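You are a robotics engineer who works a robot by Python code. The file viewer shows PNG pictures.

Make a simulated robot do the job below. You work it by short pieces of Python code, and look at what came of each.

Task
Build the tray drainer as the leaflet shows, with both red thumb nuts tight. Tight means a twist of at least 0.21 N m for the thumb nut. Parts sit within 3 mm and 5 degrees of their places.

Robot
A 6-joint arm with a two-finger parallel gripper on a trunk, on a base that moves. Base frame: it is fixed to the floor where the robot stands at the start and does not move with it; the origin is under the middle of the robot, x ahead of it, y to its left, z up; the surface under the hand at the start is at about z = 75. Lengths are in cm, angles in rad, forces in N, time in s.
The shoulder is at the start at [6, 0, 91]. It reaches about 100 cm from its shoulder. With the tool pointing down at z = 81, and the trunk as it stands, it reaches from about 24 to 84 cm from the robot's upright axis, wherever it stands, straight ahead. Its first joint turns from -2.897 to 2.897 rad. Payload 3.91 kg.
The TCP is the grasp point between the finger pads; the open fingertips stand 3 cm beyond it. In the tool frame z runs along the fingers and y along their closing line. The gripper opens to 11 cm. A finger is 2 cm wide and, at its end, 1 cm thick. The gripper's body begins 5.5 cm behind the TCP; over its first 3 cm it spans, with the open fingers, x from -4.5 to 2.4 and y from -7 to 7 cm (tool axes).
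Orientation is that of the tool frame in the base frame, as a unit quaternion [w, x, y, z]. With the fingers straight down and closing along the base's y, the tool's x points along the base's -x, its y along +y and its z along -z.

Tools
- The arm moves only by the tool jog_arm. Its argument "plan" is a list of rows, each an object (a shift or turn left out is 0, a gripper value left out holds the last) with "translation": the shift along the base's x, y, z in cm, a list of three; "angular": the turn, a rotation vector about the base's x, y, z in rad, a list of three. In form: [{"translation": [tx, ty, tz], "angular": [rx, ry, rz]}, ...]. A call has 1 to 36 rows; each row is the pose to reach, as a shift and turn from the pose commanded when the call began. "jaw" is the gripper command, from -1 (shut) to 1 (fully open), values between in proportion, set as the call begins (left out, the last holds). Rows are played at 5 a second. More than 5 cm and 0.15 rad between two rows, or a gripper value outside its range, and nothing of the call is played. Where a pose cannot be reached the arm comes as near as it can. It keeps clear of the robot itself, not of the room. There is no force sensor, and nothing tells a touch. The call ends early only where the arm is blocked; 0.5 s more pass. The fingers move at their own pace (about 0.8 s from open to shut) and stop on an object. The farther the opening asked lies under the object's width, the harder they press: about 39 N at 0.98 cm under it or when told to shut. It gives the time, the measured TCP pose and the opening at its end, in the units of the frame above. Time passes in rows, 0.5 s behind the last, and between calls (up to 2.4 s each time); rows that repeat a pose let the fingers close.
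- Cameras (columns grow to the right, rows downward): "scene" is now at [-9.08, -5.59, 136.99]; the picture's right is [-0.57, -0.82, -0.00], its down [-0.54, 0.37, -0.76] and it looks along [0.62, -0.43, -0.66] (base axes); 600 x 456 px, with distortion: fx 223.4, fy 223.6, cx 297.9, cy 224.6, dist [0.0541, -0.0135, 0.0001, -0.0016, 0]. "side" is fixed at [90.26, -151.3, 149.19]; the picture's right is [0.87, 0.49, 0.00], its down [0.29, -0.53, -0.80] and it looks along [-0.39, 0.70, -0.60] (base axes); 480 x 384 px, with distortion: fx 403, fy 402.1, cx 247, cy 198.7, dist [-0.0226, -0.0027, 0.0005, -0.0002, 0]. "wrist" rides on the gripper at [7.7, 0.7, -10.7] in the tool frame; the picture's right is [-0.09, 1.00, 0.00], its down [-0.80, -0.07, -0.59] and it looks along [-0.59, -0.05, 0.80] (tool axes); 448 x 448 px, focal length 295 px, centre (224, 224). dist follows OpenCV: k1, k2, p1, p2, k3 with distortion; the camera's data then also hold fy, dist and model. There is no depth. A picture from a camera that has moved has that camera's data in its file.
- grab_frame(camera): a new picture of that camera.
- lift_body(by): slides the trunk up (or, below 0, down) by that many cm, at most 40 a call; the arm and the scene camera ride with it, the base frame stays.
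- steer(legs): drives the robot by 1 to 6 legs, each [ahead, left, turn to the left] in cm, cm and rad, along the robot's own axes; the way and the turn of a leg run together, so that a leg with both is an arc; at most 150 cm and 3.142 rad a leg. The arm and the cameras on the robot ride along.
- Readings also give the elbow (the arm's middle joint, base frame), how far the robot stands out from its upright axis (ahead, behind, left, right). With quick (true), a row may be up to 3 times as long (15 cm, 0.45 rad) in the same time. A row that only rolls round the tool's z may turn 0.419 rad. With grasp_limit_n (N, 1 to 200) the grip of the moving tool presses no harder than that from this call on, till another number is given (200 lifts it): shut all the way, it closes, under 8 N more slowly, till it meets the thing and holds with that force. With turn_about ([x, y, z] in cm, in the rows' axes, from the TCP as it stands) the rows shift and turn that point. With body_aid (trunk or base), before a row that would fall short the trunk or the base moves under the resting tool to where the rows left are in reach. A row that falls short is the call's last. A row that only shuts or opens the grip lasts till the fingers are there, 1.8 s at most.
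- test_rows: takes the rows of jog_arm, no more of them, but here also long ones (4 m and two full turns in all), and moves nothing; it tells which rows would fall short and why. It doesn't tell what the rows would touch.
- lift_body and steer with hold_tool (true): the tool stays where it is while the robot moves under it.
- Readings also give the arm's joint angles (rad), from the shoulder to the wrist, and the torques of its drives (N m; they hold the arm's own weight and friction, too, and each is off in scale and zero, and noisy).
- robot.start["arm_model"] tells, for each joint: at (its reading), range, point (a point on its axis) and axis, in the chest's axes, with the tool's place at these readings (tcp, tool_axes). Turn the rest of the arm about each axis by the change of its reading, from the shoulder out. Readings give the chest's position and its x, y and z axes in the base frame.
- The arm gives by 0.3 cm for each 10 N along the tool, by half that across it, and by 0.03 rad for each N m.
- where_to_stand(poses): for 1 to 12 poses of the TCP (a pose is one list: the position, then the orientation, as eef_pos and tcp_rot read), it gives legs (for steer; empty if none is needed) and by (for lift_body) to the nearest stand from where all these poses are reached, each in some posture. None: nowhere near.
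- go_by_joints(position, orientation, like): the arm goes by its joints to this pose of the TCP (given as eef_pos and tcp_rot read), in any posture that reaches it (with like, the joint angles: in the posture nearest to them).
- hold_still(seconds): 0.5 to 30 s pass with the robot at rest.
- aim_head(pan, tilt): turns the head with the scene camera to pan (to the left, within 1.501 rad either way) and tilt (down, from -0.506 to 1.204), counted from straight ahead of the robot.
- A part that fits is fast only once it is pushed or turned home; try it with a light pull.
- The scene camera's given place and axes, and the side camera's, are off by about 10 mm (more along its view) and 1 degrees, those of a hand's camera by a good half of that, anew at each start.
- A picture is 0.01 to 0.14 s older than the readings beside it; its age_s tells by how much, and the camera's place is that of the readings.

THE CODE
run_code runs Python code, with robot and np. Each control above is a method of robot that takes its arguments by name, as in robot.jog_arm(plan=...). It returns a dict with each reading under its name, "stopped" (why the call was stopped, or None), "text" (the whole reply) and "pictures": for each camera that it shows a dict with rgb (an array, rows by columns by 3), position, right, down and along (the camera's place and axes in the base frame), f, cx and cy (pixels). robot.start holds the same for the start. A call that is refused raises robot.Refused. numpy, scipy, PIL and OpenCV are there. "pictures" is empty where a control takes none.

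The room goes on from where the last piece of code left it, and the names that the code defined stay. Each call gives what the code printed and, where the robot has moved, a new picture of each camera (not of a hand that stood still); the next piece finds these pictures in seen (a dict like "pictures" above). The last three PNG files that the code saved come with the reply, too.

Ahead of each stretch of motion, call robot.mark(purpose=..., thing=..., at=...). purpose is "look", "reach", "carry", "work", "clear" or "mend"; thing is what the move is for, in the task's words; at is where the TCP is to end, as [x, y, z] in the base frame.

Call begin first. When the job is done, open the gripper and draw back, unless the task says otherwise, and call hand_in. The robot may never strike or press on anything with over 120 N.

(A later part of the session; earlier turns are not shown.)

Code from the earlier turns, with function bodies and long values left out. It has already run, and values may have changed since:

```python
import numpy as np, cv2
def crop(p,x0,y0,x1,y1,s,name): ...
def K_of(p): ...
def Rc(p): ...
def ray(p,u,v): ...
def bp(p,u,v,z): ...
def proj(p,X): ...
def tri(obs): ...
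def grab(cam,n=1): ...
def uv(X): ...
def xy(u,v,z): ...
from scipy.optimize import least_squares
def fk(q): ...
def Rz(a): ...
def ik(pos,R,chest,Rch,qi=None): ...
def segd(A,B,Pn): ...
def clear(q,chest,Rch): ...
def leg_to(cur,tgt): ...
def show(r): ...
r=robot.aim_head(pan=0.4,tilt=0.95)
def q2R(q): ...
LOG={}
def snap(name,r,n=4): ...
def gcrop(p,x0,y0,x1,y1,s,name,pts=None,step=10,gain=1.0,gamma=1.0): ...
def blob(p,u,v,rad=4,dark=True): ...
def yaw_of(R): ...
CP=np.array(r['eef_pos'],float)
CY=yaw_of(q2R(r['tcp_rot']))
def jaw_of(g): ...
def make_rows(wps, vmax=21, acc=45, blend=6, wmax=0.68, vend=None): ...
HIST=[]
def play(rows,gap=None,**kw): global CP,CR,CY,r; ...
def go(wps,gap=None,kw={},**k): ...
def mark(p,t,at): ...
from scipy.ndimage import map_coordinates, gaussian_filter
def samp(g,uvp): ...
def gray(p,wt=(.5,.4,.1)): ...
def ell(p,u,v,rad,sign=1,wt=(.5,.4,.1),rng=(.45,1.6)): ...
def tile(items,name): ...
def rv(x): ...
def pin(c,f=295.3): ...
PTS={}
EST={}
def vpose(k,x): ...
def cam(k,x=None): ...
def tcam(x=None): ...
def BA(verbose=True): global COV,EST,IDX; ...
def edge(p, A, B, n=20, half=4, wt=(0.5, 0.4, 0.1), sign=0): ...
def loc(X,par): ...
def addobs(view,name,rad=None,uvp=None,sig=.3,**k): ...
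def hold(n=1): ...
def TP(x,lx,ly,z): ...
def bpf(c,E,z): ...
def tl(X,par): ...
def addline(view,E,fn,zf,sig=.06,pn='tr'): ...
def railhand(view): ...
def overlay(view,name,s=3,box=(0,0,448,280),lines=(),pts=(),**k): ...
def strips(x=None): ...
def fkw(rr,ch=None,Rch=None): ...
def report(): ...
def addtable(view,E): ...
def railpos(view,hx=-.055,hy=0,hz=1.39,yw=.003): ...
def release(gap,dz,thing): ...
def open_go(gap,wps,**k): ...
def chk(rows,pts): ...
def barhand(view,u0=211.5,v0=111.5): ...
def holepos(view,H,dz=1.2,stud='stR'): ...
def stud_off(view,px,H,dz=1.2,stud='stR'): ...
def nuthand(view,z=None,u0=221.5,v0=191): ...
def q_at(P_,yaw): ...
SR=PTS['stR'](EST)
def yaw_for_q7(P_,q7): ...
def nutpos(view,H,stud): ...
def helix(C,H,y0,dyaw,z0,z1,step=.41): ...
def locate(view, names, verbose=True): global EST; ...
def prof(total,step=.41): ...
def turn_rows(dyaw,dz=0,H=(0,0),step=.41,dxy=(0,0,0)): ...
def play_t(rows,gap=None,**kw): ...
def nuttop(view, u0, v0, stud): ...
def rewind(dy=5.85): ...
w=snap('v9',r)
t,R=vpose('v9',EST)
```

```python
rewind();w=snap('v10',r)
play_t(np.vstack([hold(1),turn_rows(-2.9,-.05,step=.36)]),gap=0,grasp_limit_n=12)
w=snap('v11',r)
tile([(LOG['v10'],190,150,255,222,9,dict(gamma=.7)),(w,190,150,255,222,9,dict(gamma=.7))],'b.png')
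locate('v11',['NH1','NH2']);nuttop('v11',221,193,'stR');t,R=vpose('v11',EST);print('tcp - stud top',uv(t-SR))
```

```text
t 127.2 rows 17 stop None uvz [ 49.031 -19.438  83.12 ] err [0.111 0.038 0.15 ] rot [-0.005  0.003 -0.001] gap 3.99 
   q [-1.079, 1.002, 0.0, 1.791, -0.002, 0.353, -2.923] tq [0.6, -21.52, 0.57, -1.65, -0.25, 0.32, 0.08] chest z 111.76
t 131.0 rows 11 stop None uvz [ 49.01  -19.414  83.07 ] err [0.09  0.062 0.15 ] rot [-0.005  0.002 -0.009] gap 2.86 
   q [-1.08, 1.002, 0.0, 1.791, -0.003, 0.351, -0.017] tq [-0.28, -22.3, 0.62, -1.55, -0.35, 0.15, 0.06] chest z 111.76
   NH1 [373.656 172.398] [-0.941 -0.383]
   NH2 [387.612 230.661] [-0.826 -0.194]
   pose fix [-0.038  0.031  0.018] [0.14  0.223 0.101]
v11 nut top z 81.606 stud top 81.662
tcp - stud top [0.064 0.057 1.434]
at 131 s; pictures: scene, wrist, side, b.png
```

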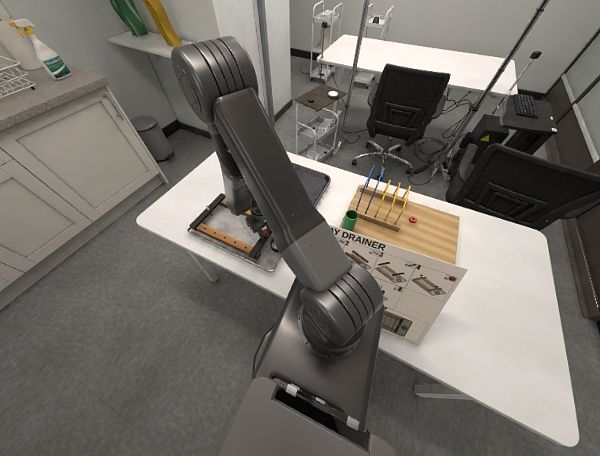

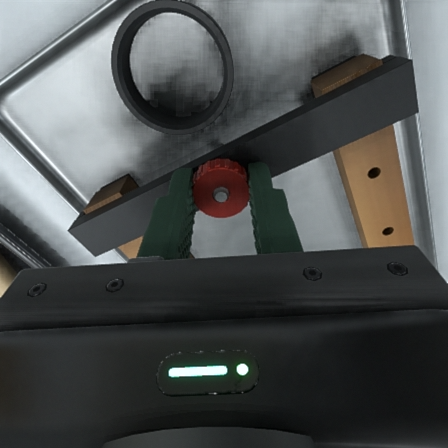

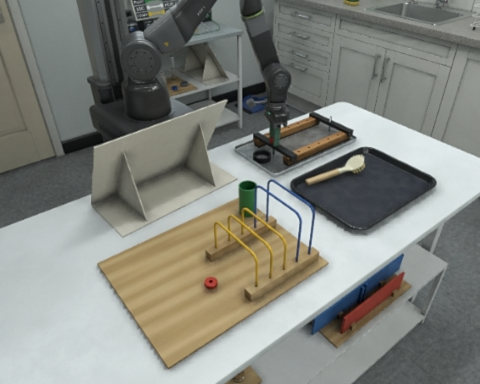

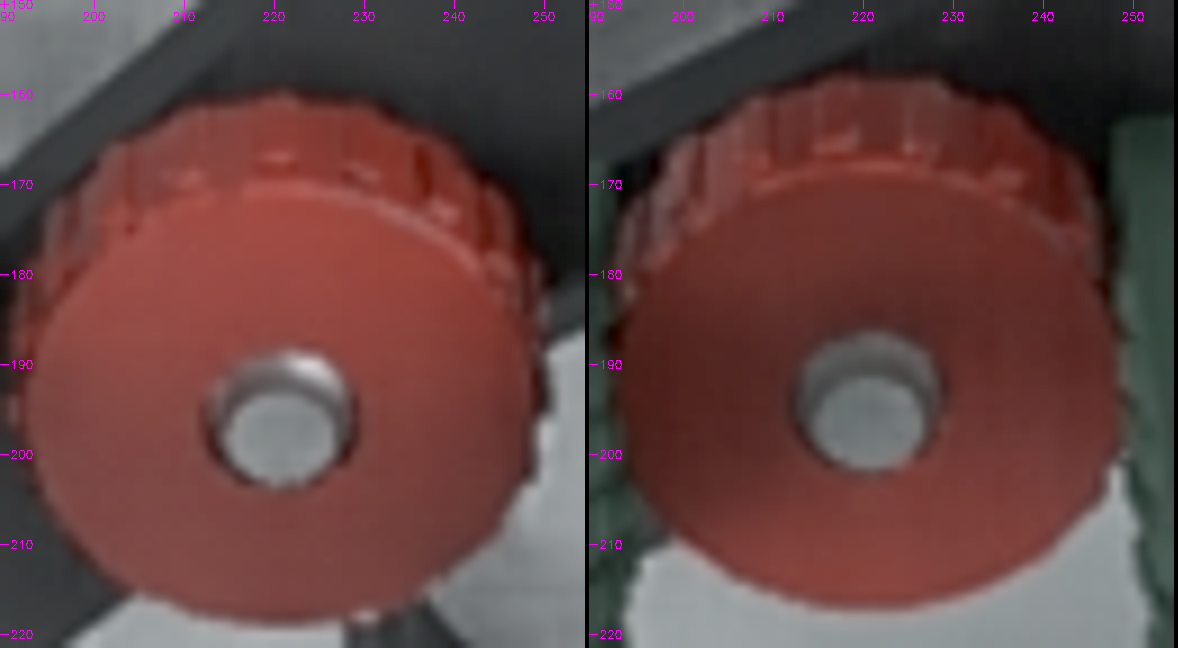

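```python
play_t(turn_rows(-2.95,-.05,step=.36))
w=snap('v12',r)
tile([(LOG['v11'],190,150,255,222,9,dict(gamma=.7)),(w,190,150,255,222,9,dict(gamma=.7))],'b.png')
locate('v12',['NH1','FH1']);nuttop('v12',221,193,'stR');t,R=vpose('v12',EST);print('tcp - stud top',uv(t-SR))
```

```text
t 133.4 rows 10 stop None uvz [ 48.897 -19.43   83.03 ] err [-0.023  0.046  0.16 ] rot [-0.003  0.005 -0.004] gap 2.86 
   q [-1.08, 1.004, 0.0, 1.794, -0.003, 0.349, 2.93] tq [-0.35, -22.97, 0.46, -1.75, -0.2, 0.27, 0.08] chest z 111.76
   NH1 [ 58.571 134.924] [-1.62   0.632]
   FH1 [358.933  40.3  ] [-0.458 -0.467]
   pose fix [ 0.038 -0.024 -0.075] [-0.586 -0.443 -1.312]
v12 nut top z 81.388 stud top 81.662
tcp - stud top [ 0.026 -0.014  1.301]
at 133 s; pictures: scene, wrist, side, b.png
```

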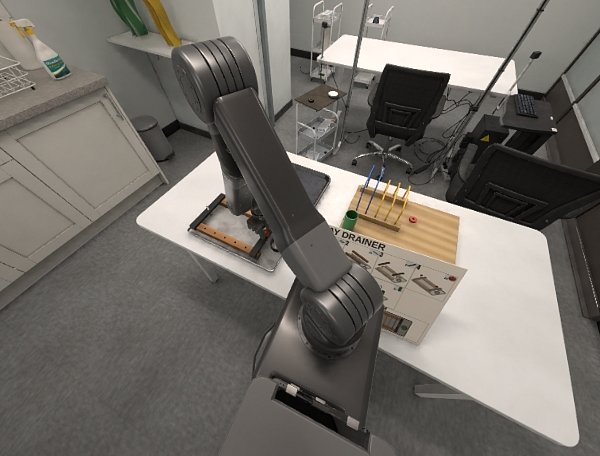

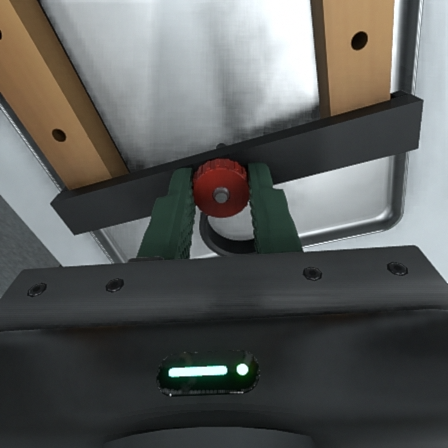

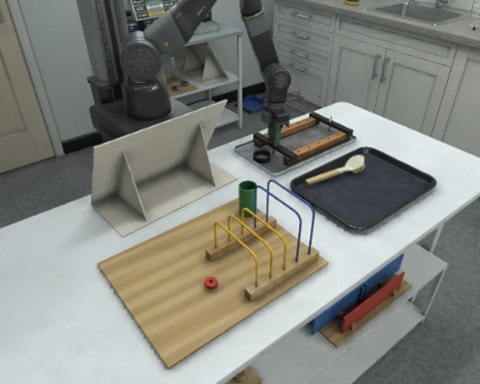

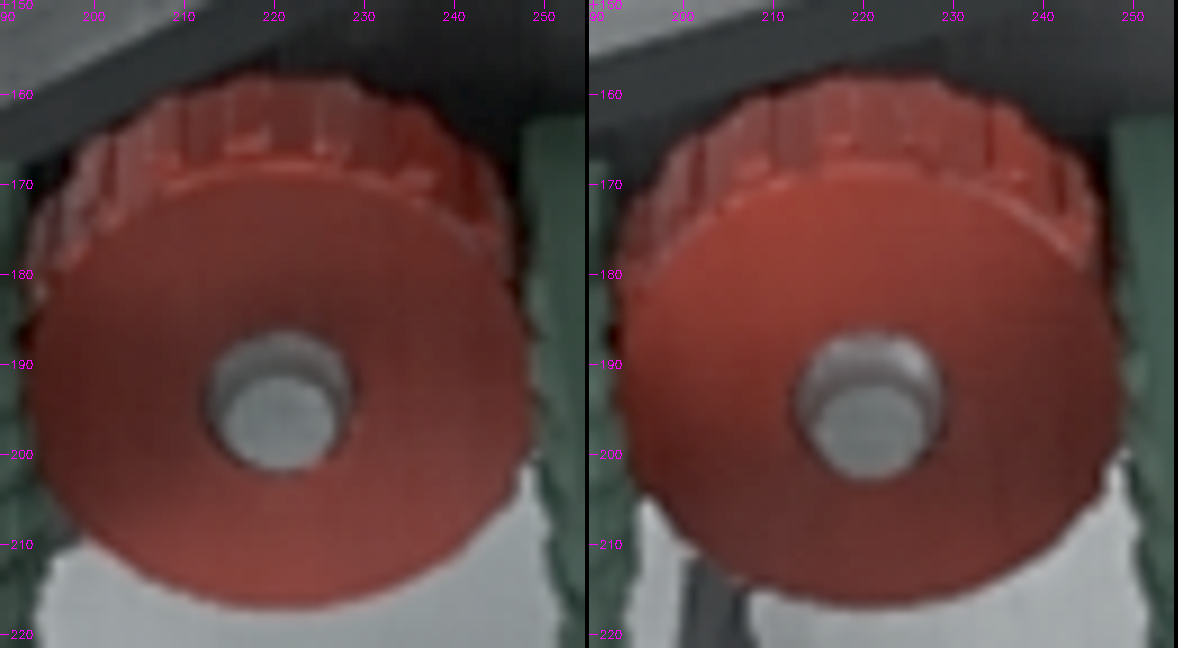

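```python
def rewind(dy=5.85,dz=0,dxy=(0,0,0)): return play_t(np.vstack([hold(1),turn_rows(dy,dz,dxy=dxy)]),gap=4.0)
rewind(dz=.1);w=snap('v13',r)
play_t(np.vstack([hold(1),turn_rows(-2.9,-.05,step=.36)]),gap=0,grasp_limit_n=12)
w=snap('v14',r)
tile([(LOG['v13'],190,150,255,222,9,dict(gamma=.7)),(w,190,150,255,222,9,dict(gamma=.7))],'b.png')
locate('v14',['NH1','NH2'])
```

```text
t 137.4 rows 17 stop None uvz [ 48.886 -19.402  83.07 ] err [-0.035  0.074  0.1  ] rot [-0.004 -0.001 -0.001] gap 3.96 
   q [-1.082, 1.002, 0.0, 1.798, -0.01, 0.342, -2.915] tq [1.24, -21.43, 0.44, -0.99, -0.26, 0.3, 0.1] chest z 111.76
t 141.3 rows 11 stop None uvz [ 48.904 -19.395  83.01 ] err [-0.016  0.082  0.09 ] rot [-0.004 -0.002 -0.004] gap 2.86 
   q [-1.08, 1.004, 0.0, 1.796, -0.007, 0.342, -0.017] tq [1.17, -22.01, 0.58, -0.39, -0.42, 0.61, 0.09] chest z 111.76
   NH1 [373.903 174.618] [0.759 0.481]
   NH2 [387.408 232.635] [0.646 0.543]
   pose fix [ 0.023 -0.026 -0.032] [-0.391 -0.149  0.13 ]
at 141 s; pictures: scene, wrist, side, b.png
```

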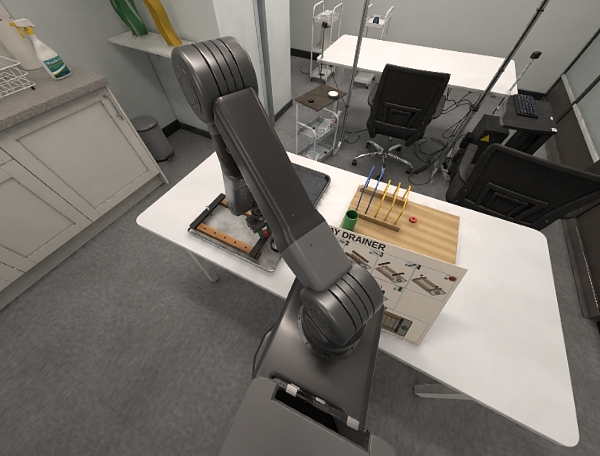

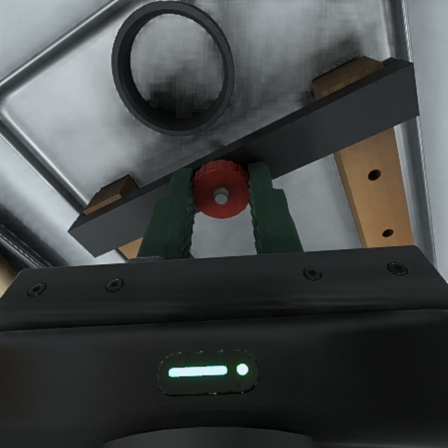

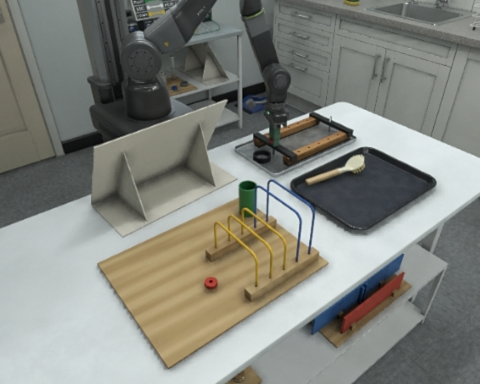

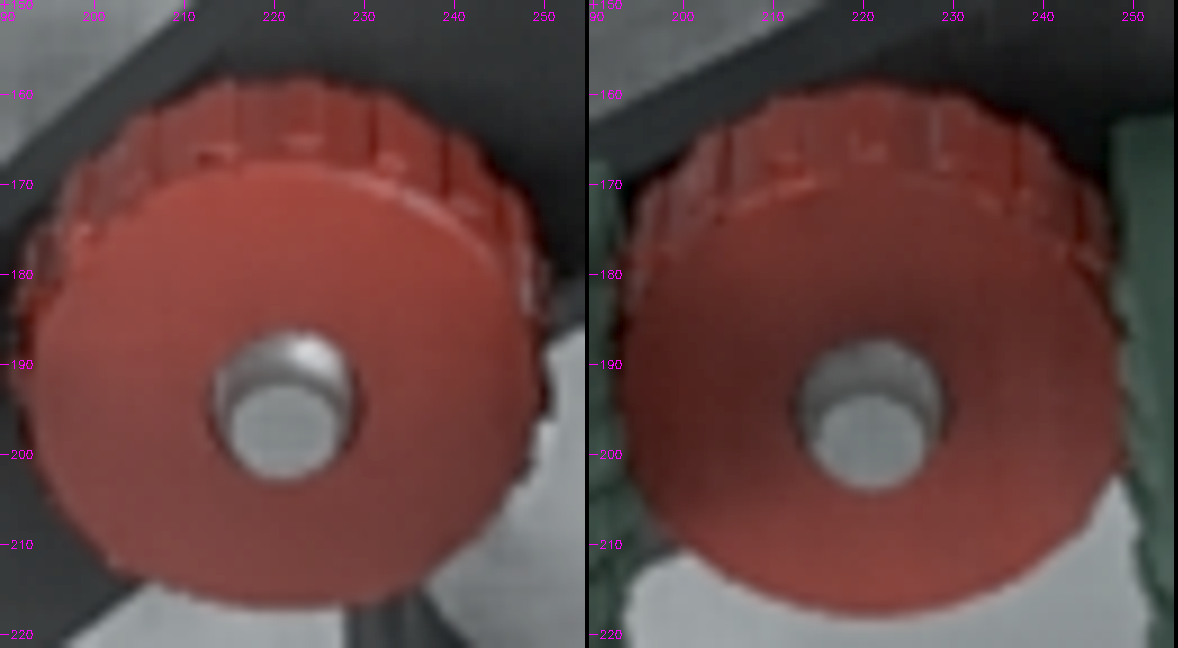

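```python
def protr(view):
    p=LOG[view];I=p['rgb'].astype(float);red=I[...,0]-I[...,1];tc=tcam()
    red=gaussian_filter(red,.5);ys,xs=np.nonzero(red[140:230,185:258]>15);e=np.array([xs.mean()+185,ys.mean()+140+5.])
    E=[]
    for th in np.radians(np.arange(50,131,4)):
        d=np.array([np.cos(th),np.sin(th)]);rs=np.arange(16,32,.1);pr=samp(red,e+rs[:,None]*d);E.append(e+d*rs[np.gradient(gaussian_filter(pr,5)).argmin()])
    B=bpf(tc,E,1.75);s=least_squares(lambda c:np.linalg.norm(B[:,:2]-c,axis=1)-1.45,[0,0],loss='soft_l1',f_scale=.02);cn=proj(tc,[[*s.x,1.75]])[0]
    g=gaussian_filter(I[...,2],.5);ys,xs=np.mgrid[0:448,0:448];m=(np.hypot(xs-cn[0],ys-cn[1]-3)<9);th_=np.percentile(g[m],60);c0=np.array([xs[m&(g>th_)].mean(),cn[1]+3]);E2=[]
    for th in np.radians(np.arange(40,141,10)):
        d=np.array([np.cos(th),np.sin(th)]);rs=np.arange(1,10,.05);pr=samp(g,c0+rs[:,None]*d);E2.append(c0+d*rs[np.gradient(gaussian_filter(pr,8)).argmin()])
    B2=bpf(tc,E2,1.75);s2=least_squares(lambda c:np.linalg.norm(B2[:,:2]-c,axis=1)-.32,[-.1,0]);dx=s.x[0]-s2.x[0]
    print(view,'nut',s.x,'stud',s2.x,'protrusion',round(dx*13.3/7.9,3),'tq7',p['r']['joint torques'][6])
for k in range(5,15): protr('v%d'%k)
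```

```text
v5 nut [-0.041 -0.038] stud [ 0.003 -0.053] protrusion -0.075 tq7 0.09
v6 nut [-0.011 -0.   ] stud [0.018 0.005] protrusion -0.049 tq7 0.05
v7 nut [-0.011 -0.028] stud [-0.03 -0.01] protrusion 0.031 tq7 0.05
v8 nut [-0.18   0.036] stud [-0.162  0.013] protrusion -0.03 tq7 0.12
v9 nut [-0.164 -0.056] stud [-0.233 -0.027] protrusion 0.116 tq7 0.08
v10 nut [-0.241 -0.025] stud [-0.31  -0.045] protrusion 0.115 tq7 0.08
v11 nut [-0.126 -0.013] stud [-0.219 -0.01 ] protrusion 0.156 tq7 0.06
v12 nut [-0.102 -0.031] stud [-0.276 -0.036] protrusion 0.292 tq7 0.08
v13 nut [-0.127  0.01 ] stud [-0.276 -0.025] protrusion 0.25 tq7 0.1
v14 nut [-0.177  0.006] stud [-0.349 -0.03 ] protrusion 0.291 tq7 0.09
at 141 s; pictures: none, as the robot has not moved
```

```python
play_t(turn_rows(-2.95,-.05,step=.36))
w=snap('v15',r)
tile([(LOG['v14'],190,150,255,222,9,dict(gamma=.7)),(w,190,150,255,222,9,dict(gamma=.7))],'b.png')
locate('v15',['NH1','FH1']);protr('v15')
```

```text
t 143.7 rows 10 stop None uvz [ 49.007 -19.535  82.88 ] err [ 0.087 -0.059  0.01 ] rot [ 0.003 -0.001 -0.006] gap 2.86 
   q [-1.079, 1.004, 0.0, 1.794, 0.009, 0.339, 2.918] tq [1.3, -21.93, 0.59, -0.11, -0.36, 0.72, 0.0] chest z 111.76
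   NH1 [ 59.168 136.857] [2.865 1.799]
   FH1 [358.757  42.528] [1.797 2.865]
   pose fix [-0.074  0.133  0.007] [0.686 0.323 0.364]
v15 nut [-0.144 -0.035] stud [-0.389 -0.031] protrusion 0.413 tq7 0.0
at 144 s; pictures: scene, wrist, side, b.png
```

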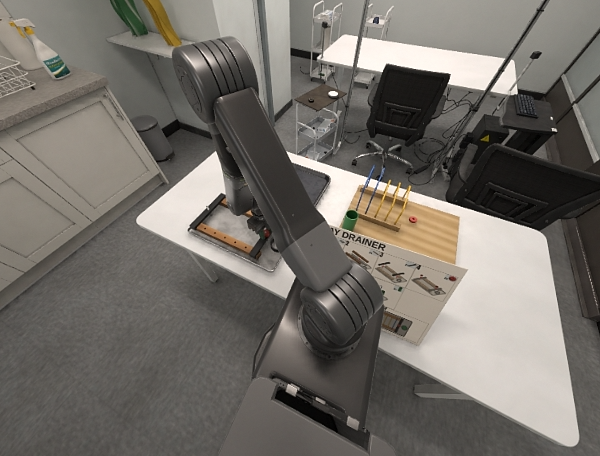

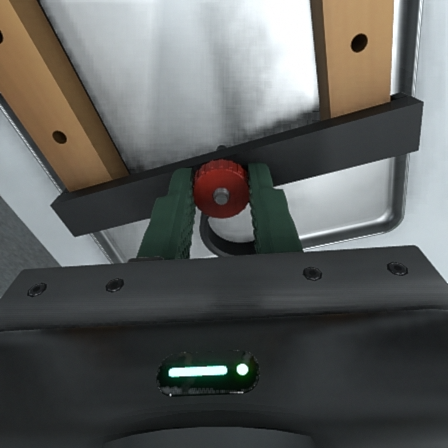

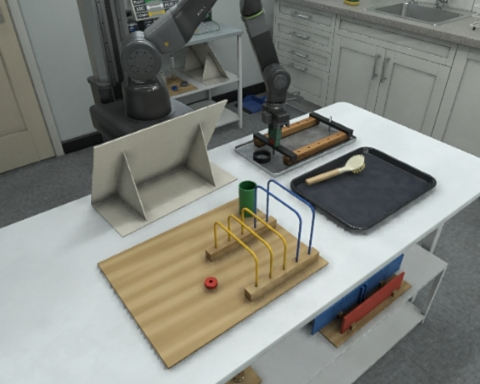

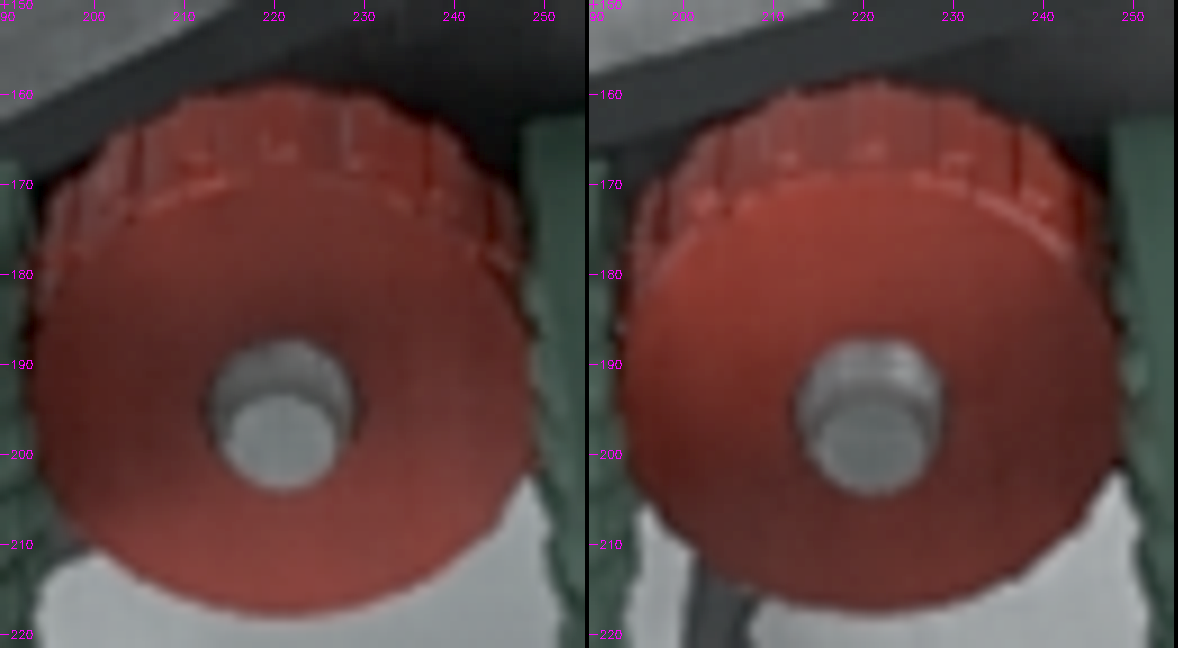

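```python
rewind(dz=.08);w=snap('v16',r)
play_t(np.vstack([hold(1),turn_rows(-2.9,-.03,step=.36)]),gap=0,grasp_limit_n=12)
w=snap('v17',r)
tile([(LOG['v16'],190,150,255,222,9,dict(gamma=.7)),(w,190,150,255,222,9,dict(gamma=.7))],'b.png')
locate('v17',['NH1','NH2']);protr('v16');protr('v17')
```

```text
t 147.8 rows 17 stop None uvz [ 48.777 -19.351  82.92 ] err [-0.144  0.125 -0.03 ] rot [-0.006  0.     0.   ] gap 3.95 
   q [-1.084, 1.002, 0.0, 1.794, -0.01, 0.347, -2.918] tq [0.58, -22.3, 0.57, -1.18, -0.28, 0.29, 0.1] chest z 111.76
t 151.5 rows 11 stop None uvz [ 49.014 -19.424  83.09 ] err [0.094 0.053 0.17 ] rot [-0.003  0.003 -0.002] gap 2.82 
   q [-1.079, 1.002, 0.0, 1.792, 0.002, 0.351, -0.028] tq [1.37, -22.45, 0.65, -0.9, -0.19, 0.76, -0.01] chest z 111.76
   NH1 [373.153 173.99 ] [-0.789  0.463]
   NH2 [386.715 232.036] [-0.531  0.611]
   pose fix [-0.047 -0.004 -0.015] [-0.352  0.237  0.129]
v16 nut [-0.065  0.078] stud [-0.296  0.062] protrusion 0.388 tq7 0.1
v17 nut [-0.042  0.004] stud [-0.283 -0.024] protrusion 0.406 tq7 -0.01
at 152 s; pictures: scene, wrist, side, b.png
```

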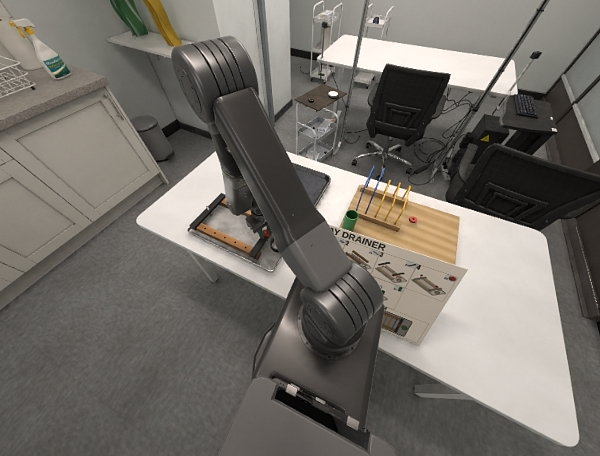

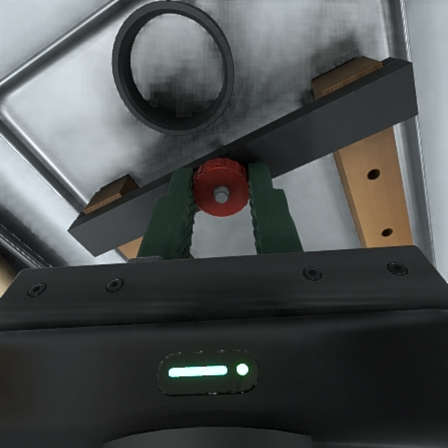

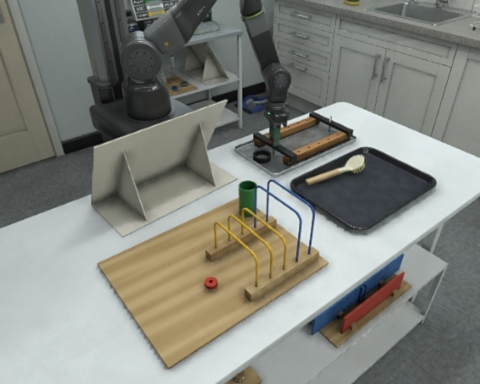

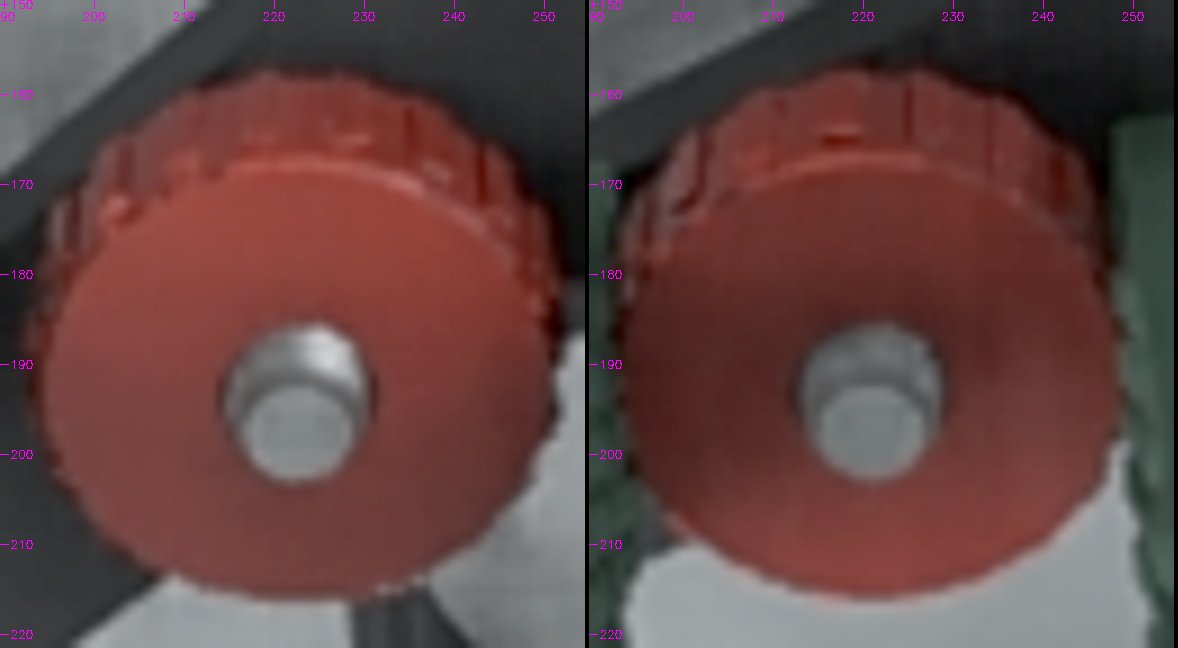

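```python
play_t(turn_rows(-2.95,-.03,step=.36))
w=snap('v18',r)
tile([(LOG['v17'],190,150,255,222,9,dict(gamma=.7)),(w,190,150,255,222,9,dict(gamma=.7))],'b.png')
locate('v18',['NH1','FH1']);protr('v18')
```

```text
t 153.9 rows 10 stop None uvz [ 49.004 -19.374  83.04 ] err [0.084 0.103 0.15 ] rot [0.001 0.003 0.005] gap 2.92 
   q [-1.08, 1.004, 0.0, 1.794, 0.0, 0.342, 2.918] tq [1.2, -20.78, 0.63, -0.12, -0.11, 0.7, 0.21] chest z 111.77
   NH1 [ 59.529 136.211] [0.229 1.643]
   FH1 [358.769  45.388] [1.221 0.675]
   pose fix [-0.032  0.044 -0.086] [-0.263 -0.236 -1.746]
v18 nut [-0.137 -0.032] stud [-0.413 -0.035] protrusion 0.464 tq7 0.21
at 154 s; pictures: scene, wrist, side, b.png
```

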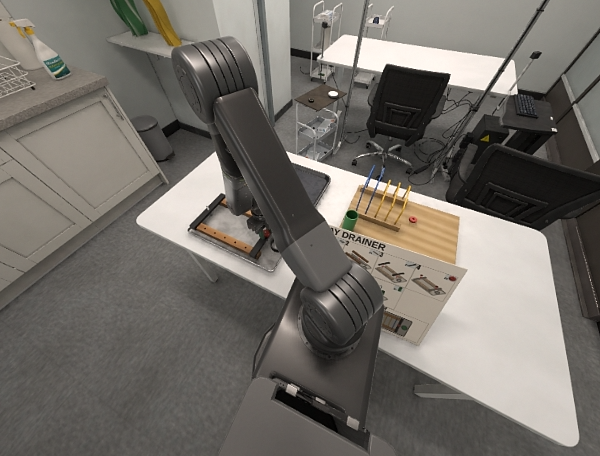

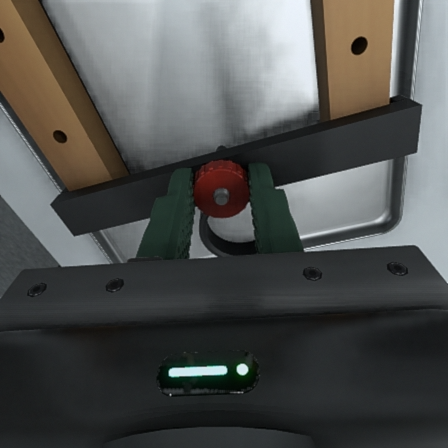

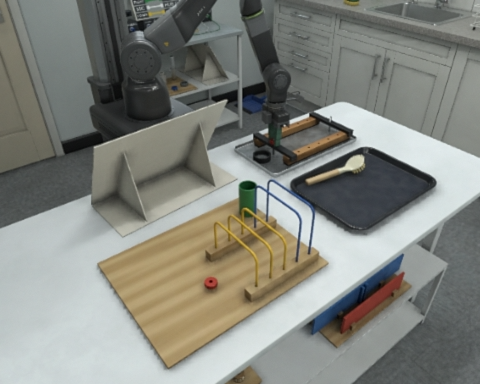

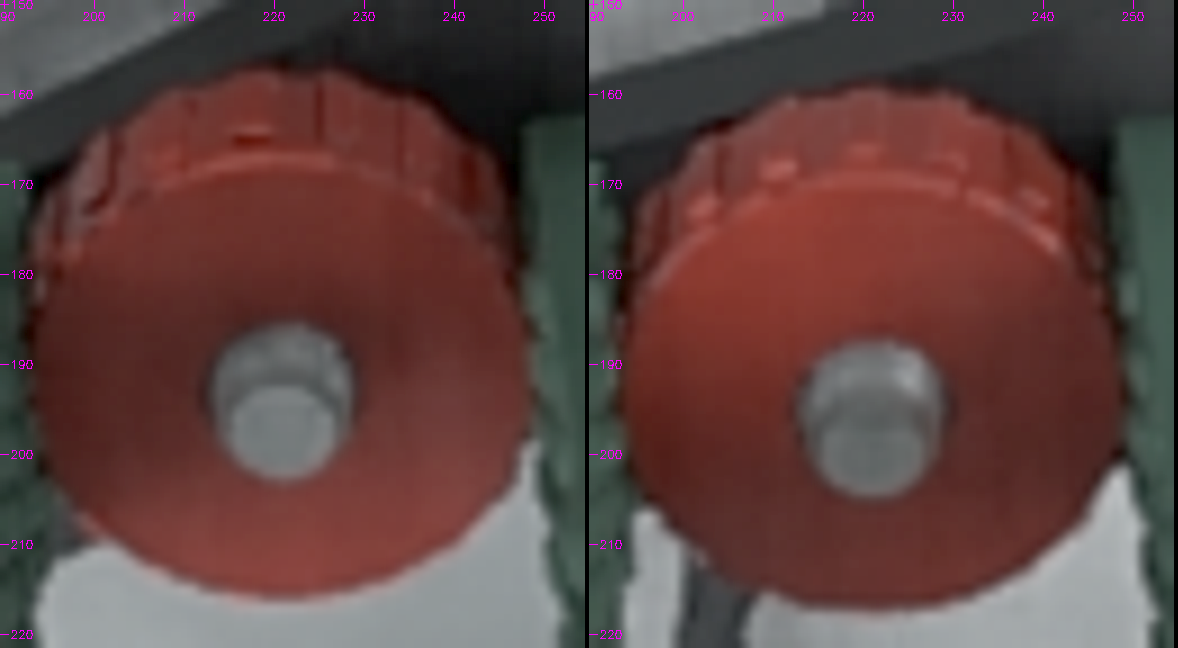

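```python
print('free tq7',np.mean([h['r']['joint torques'][6] for h in HIST[:-1]]),np.std([h['r']['joint torques'][6] for h in HIST[:-1]]))
rewind(1.2);w=snap('v19',r)
play(hold(1),gap=0,grasp_limit_n=26);w=snap('v20',r)
play(turn_rows(-.3,step=.12));w=snap('v21',r)
tile([(LOG['v20'],190,150,255,222,9,dict(gamma=.7)),(w,190,150,255,222,9,dict(gamma=.7))],'b.png')
overlay('v21','a.png',pts=[PTS[s+'H%d'%i](EST) for i in range(7) for s in 'NF'],gamma=.8)
```

```text
free tq7 0.07108695652173914 0.048464611063330006
t 155.8 rows 5 stop None uvz [ 48.774 -19.396  83.01 ] err [-0.146  0.081  0.12 ] rot [0.004 0.003 0.003] gap 4.01 
   q [-1.079, 1.002, 0.0, 1.796, 0.012, 0.342, 1.707] tq [1.36, -22.34, 0.49, -1.0, -0.25, 0.46, 0.05] chest z 111.76
t 157.0 rows 1 stop None uvz [ 48.733 -19.326  83.06 ] err [-0.187  0.15   0.17 ] rot [0.002 0.004 0.003] gap 2.85 
   q [-1.079, 1.002, 0.0, 1.792, 0.012, 0.346, 1.707] tq [1.21, -22.09, 0.52, -0.41, -0.37, 0.4, 0.03] chest z 111.76
t 158.1 rows 4 stop None uvz [ 48.72  -19.321  83.07 ] err [-0.2    0.156  0.18 ] rot [-0.001 -0.002  0.006] gap 2.9 
   q [-1.082, 1.004, 0.0, 1.798, -0.007, 0.339, 2.023] tq [0.32, -21.3, 0.62, -1.61, 0.14, 0.37, 0.28] chest z 111.77
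at 158 s; pictures: scene, wrist, side, b.png, a.png
```

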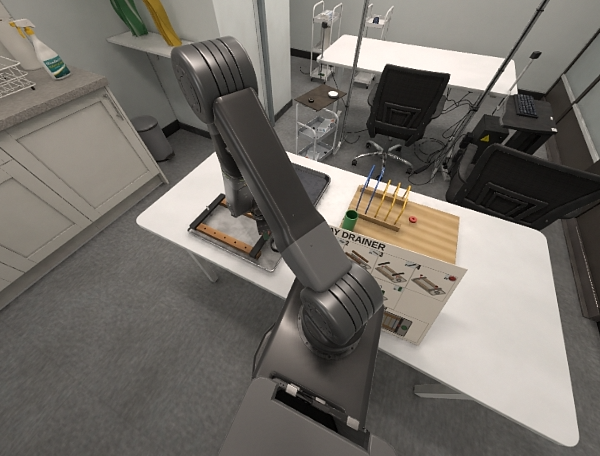

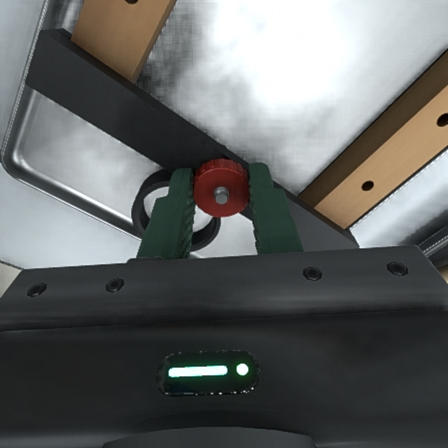

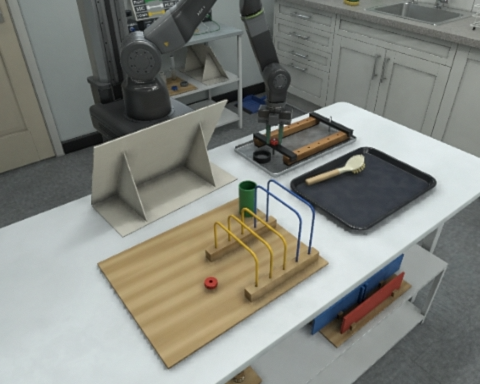

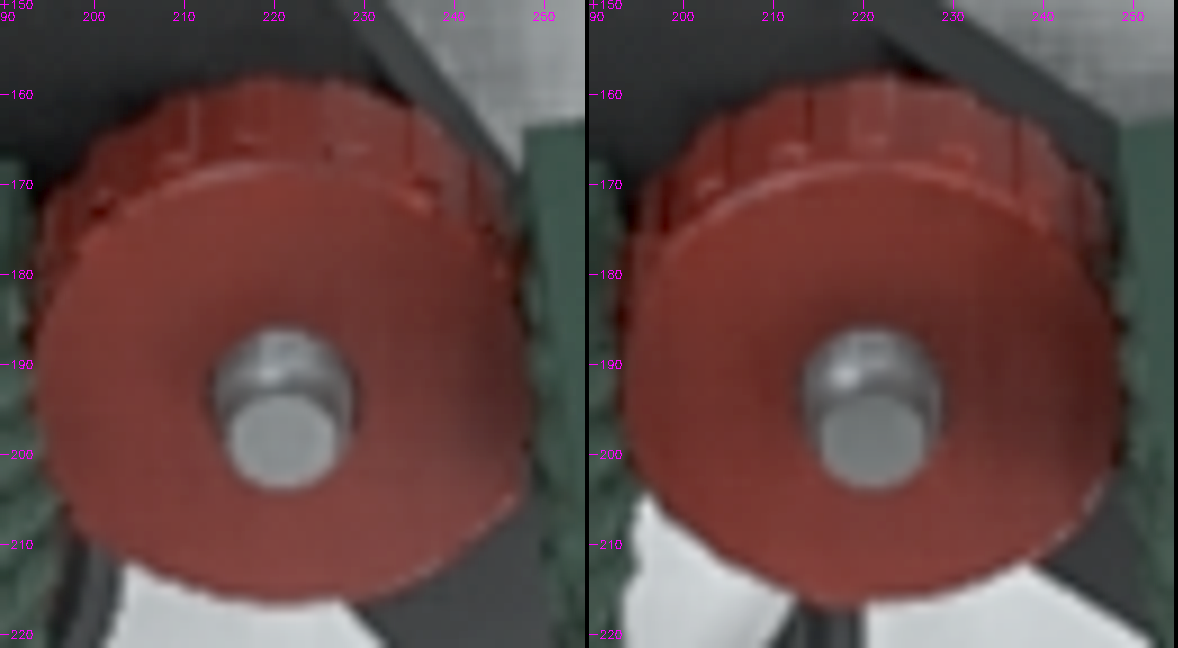

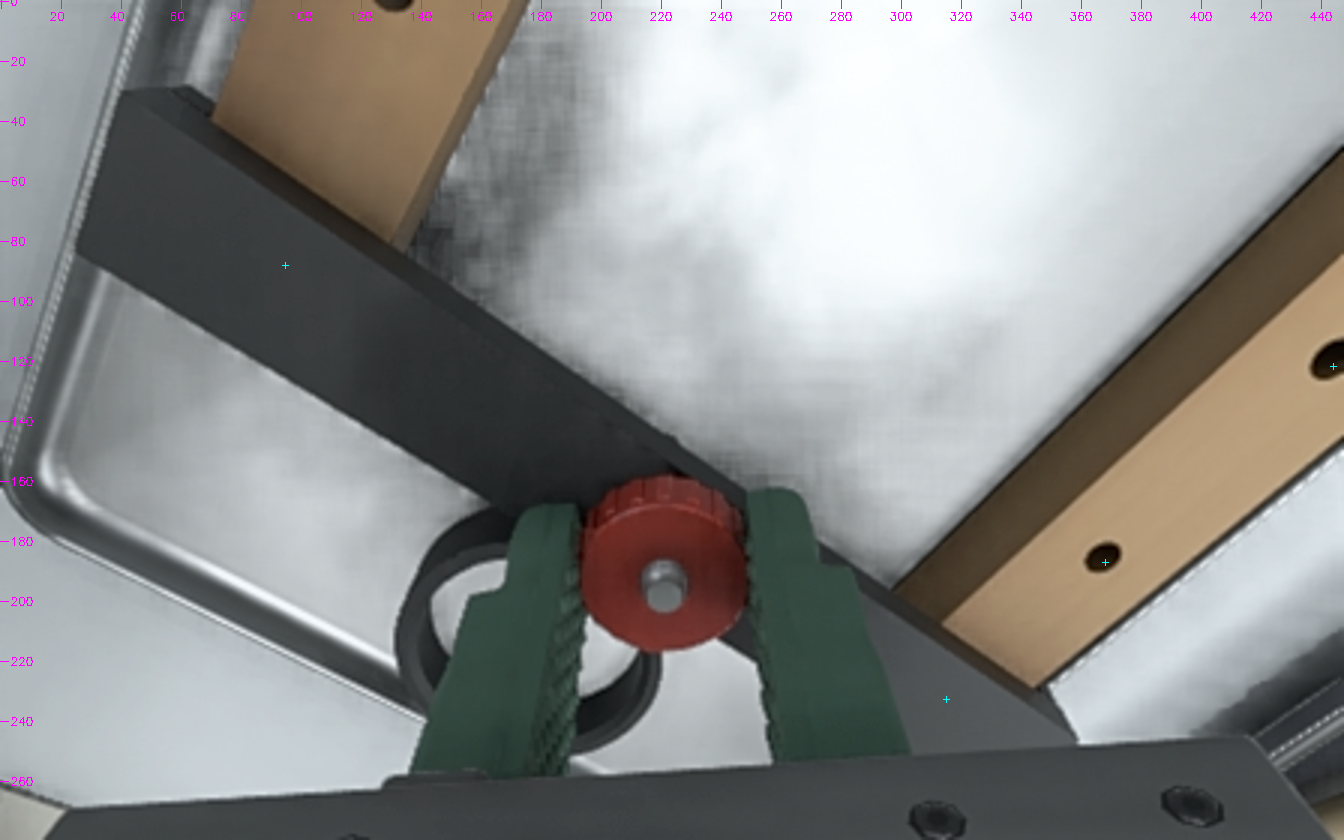

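```python
play(np.vstack([hold(1),turn_rows(-.4,step=.12)]),gap=0,grasp_limit_n=200);w=snap('v22',r)
tile([(LOG['v21'],190,150,255,222,9,dict(gamma=.7)),(w,190,150,255,222,9,dict(gamma=.7))],'b.png')
overlay('v22','a.png',pts=[PTS[s+'H%d'%i](EST) for i in range(7) for s in 'NF'],gamma=.8)
```

```text
t 159.7 rows 6 stop None uvz [ 48.723 -19.276  83.09 ] err [-0.197  0.2    0.2  ] rot [0.001 0.001 0.008] gap 2.81 
   q [-1.08, 1.002, 0.0, 1.792, 0.007, 0.347, 2.407] tq [0.45, -22.05, 0.64, -1.55, 0.21, 0.5, 0.35] chest z 111.76
at 160 s; pictures: scene, wrist, side, b.png, a.png
```

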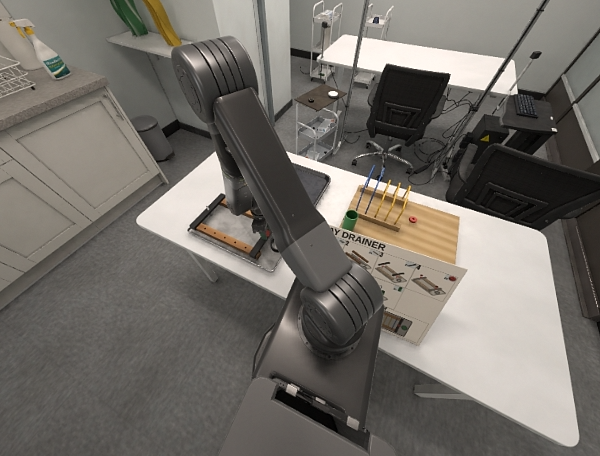

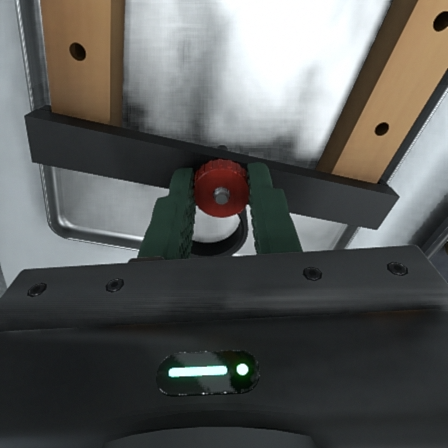

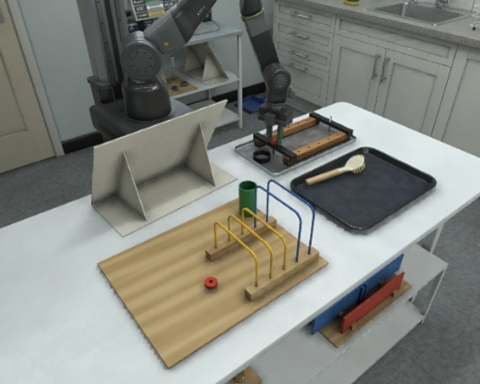

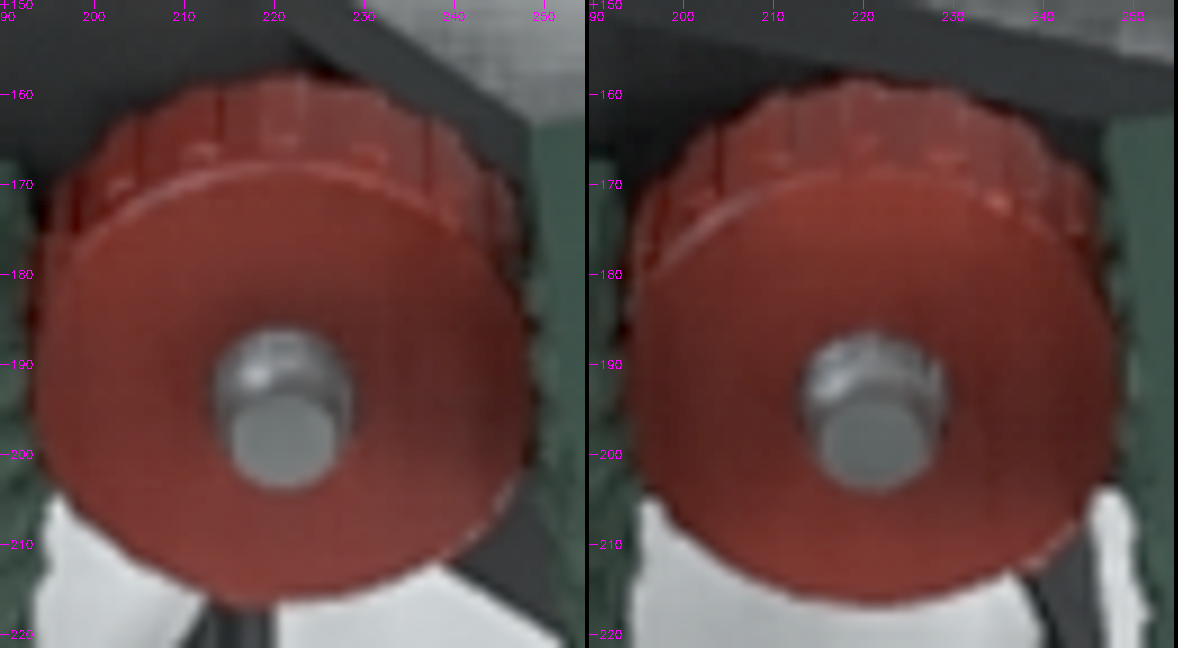

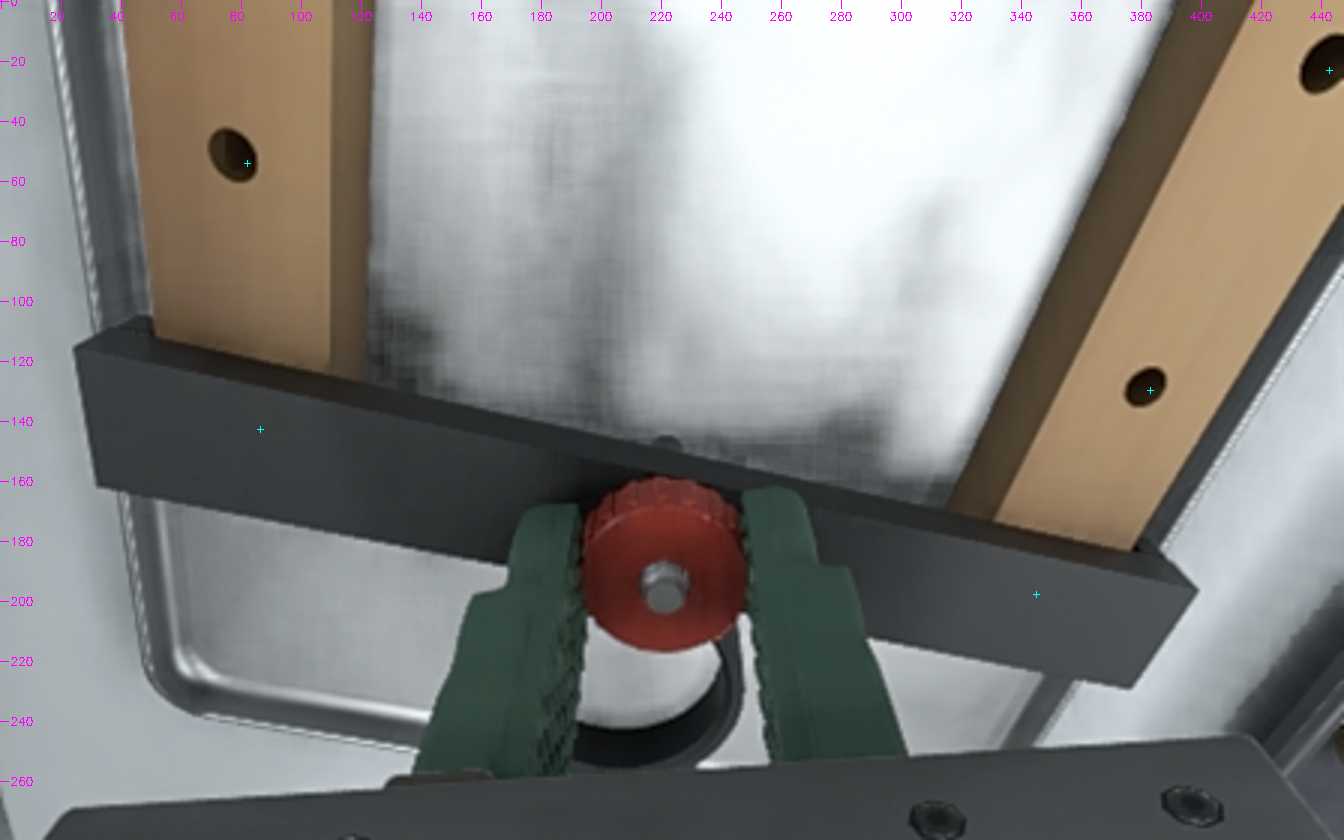

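```python
play(turn_rows(-.165,step=.09));w=snap('v23',r)
tile([(LOG['v22'],190,150,255,222,9,dict(gamma=.6)),(w,190,150,255,222,9,dict(gamma=.6))],'b.png')
locate('v22',['NH1','FH1']);locate('v23',['NH1','FH1'])
```

```text
t 160.5 rows 3 stop None uvz [ 48.744 -19.3    83.09 ] err [-0.176  0.177  0.2  ] rot [0.002 0.001 0.016] gap 2.82 
   q [-1.08, 1.002, 0.0, 1.794, 0.003, 0.346, 2.566] tq [1.42, -22.48, 0.62, -0.58, 0.18, 0.55, 0.45] chest z 111.76
   NH1 [77.224 51.358] [-4.883 -2.657]
   FH1 [381.415 128.601] [-1.587 -1.173]
   pose fix [ 0.177 -0.068 -0.089] [-0.797 -0.424  1.04 ]
   NH1 [65.696 76.833] [-5.116 -1.889]
   FH1 [380.043 102.414] [-2.106 -1.097]
   pose fix [ 0.18  -0.075 -0.09 ] [-0.877 -0.523  1.098]
at 160 s; pictures: scene, wrist, side, b.png
```

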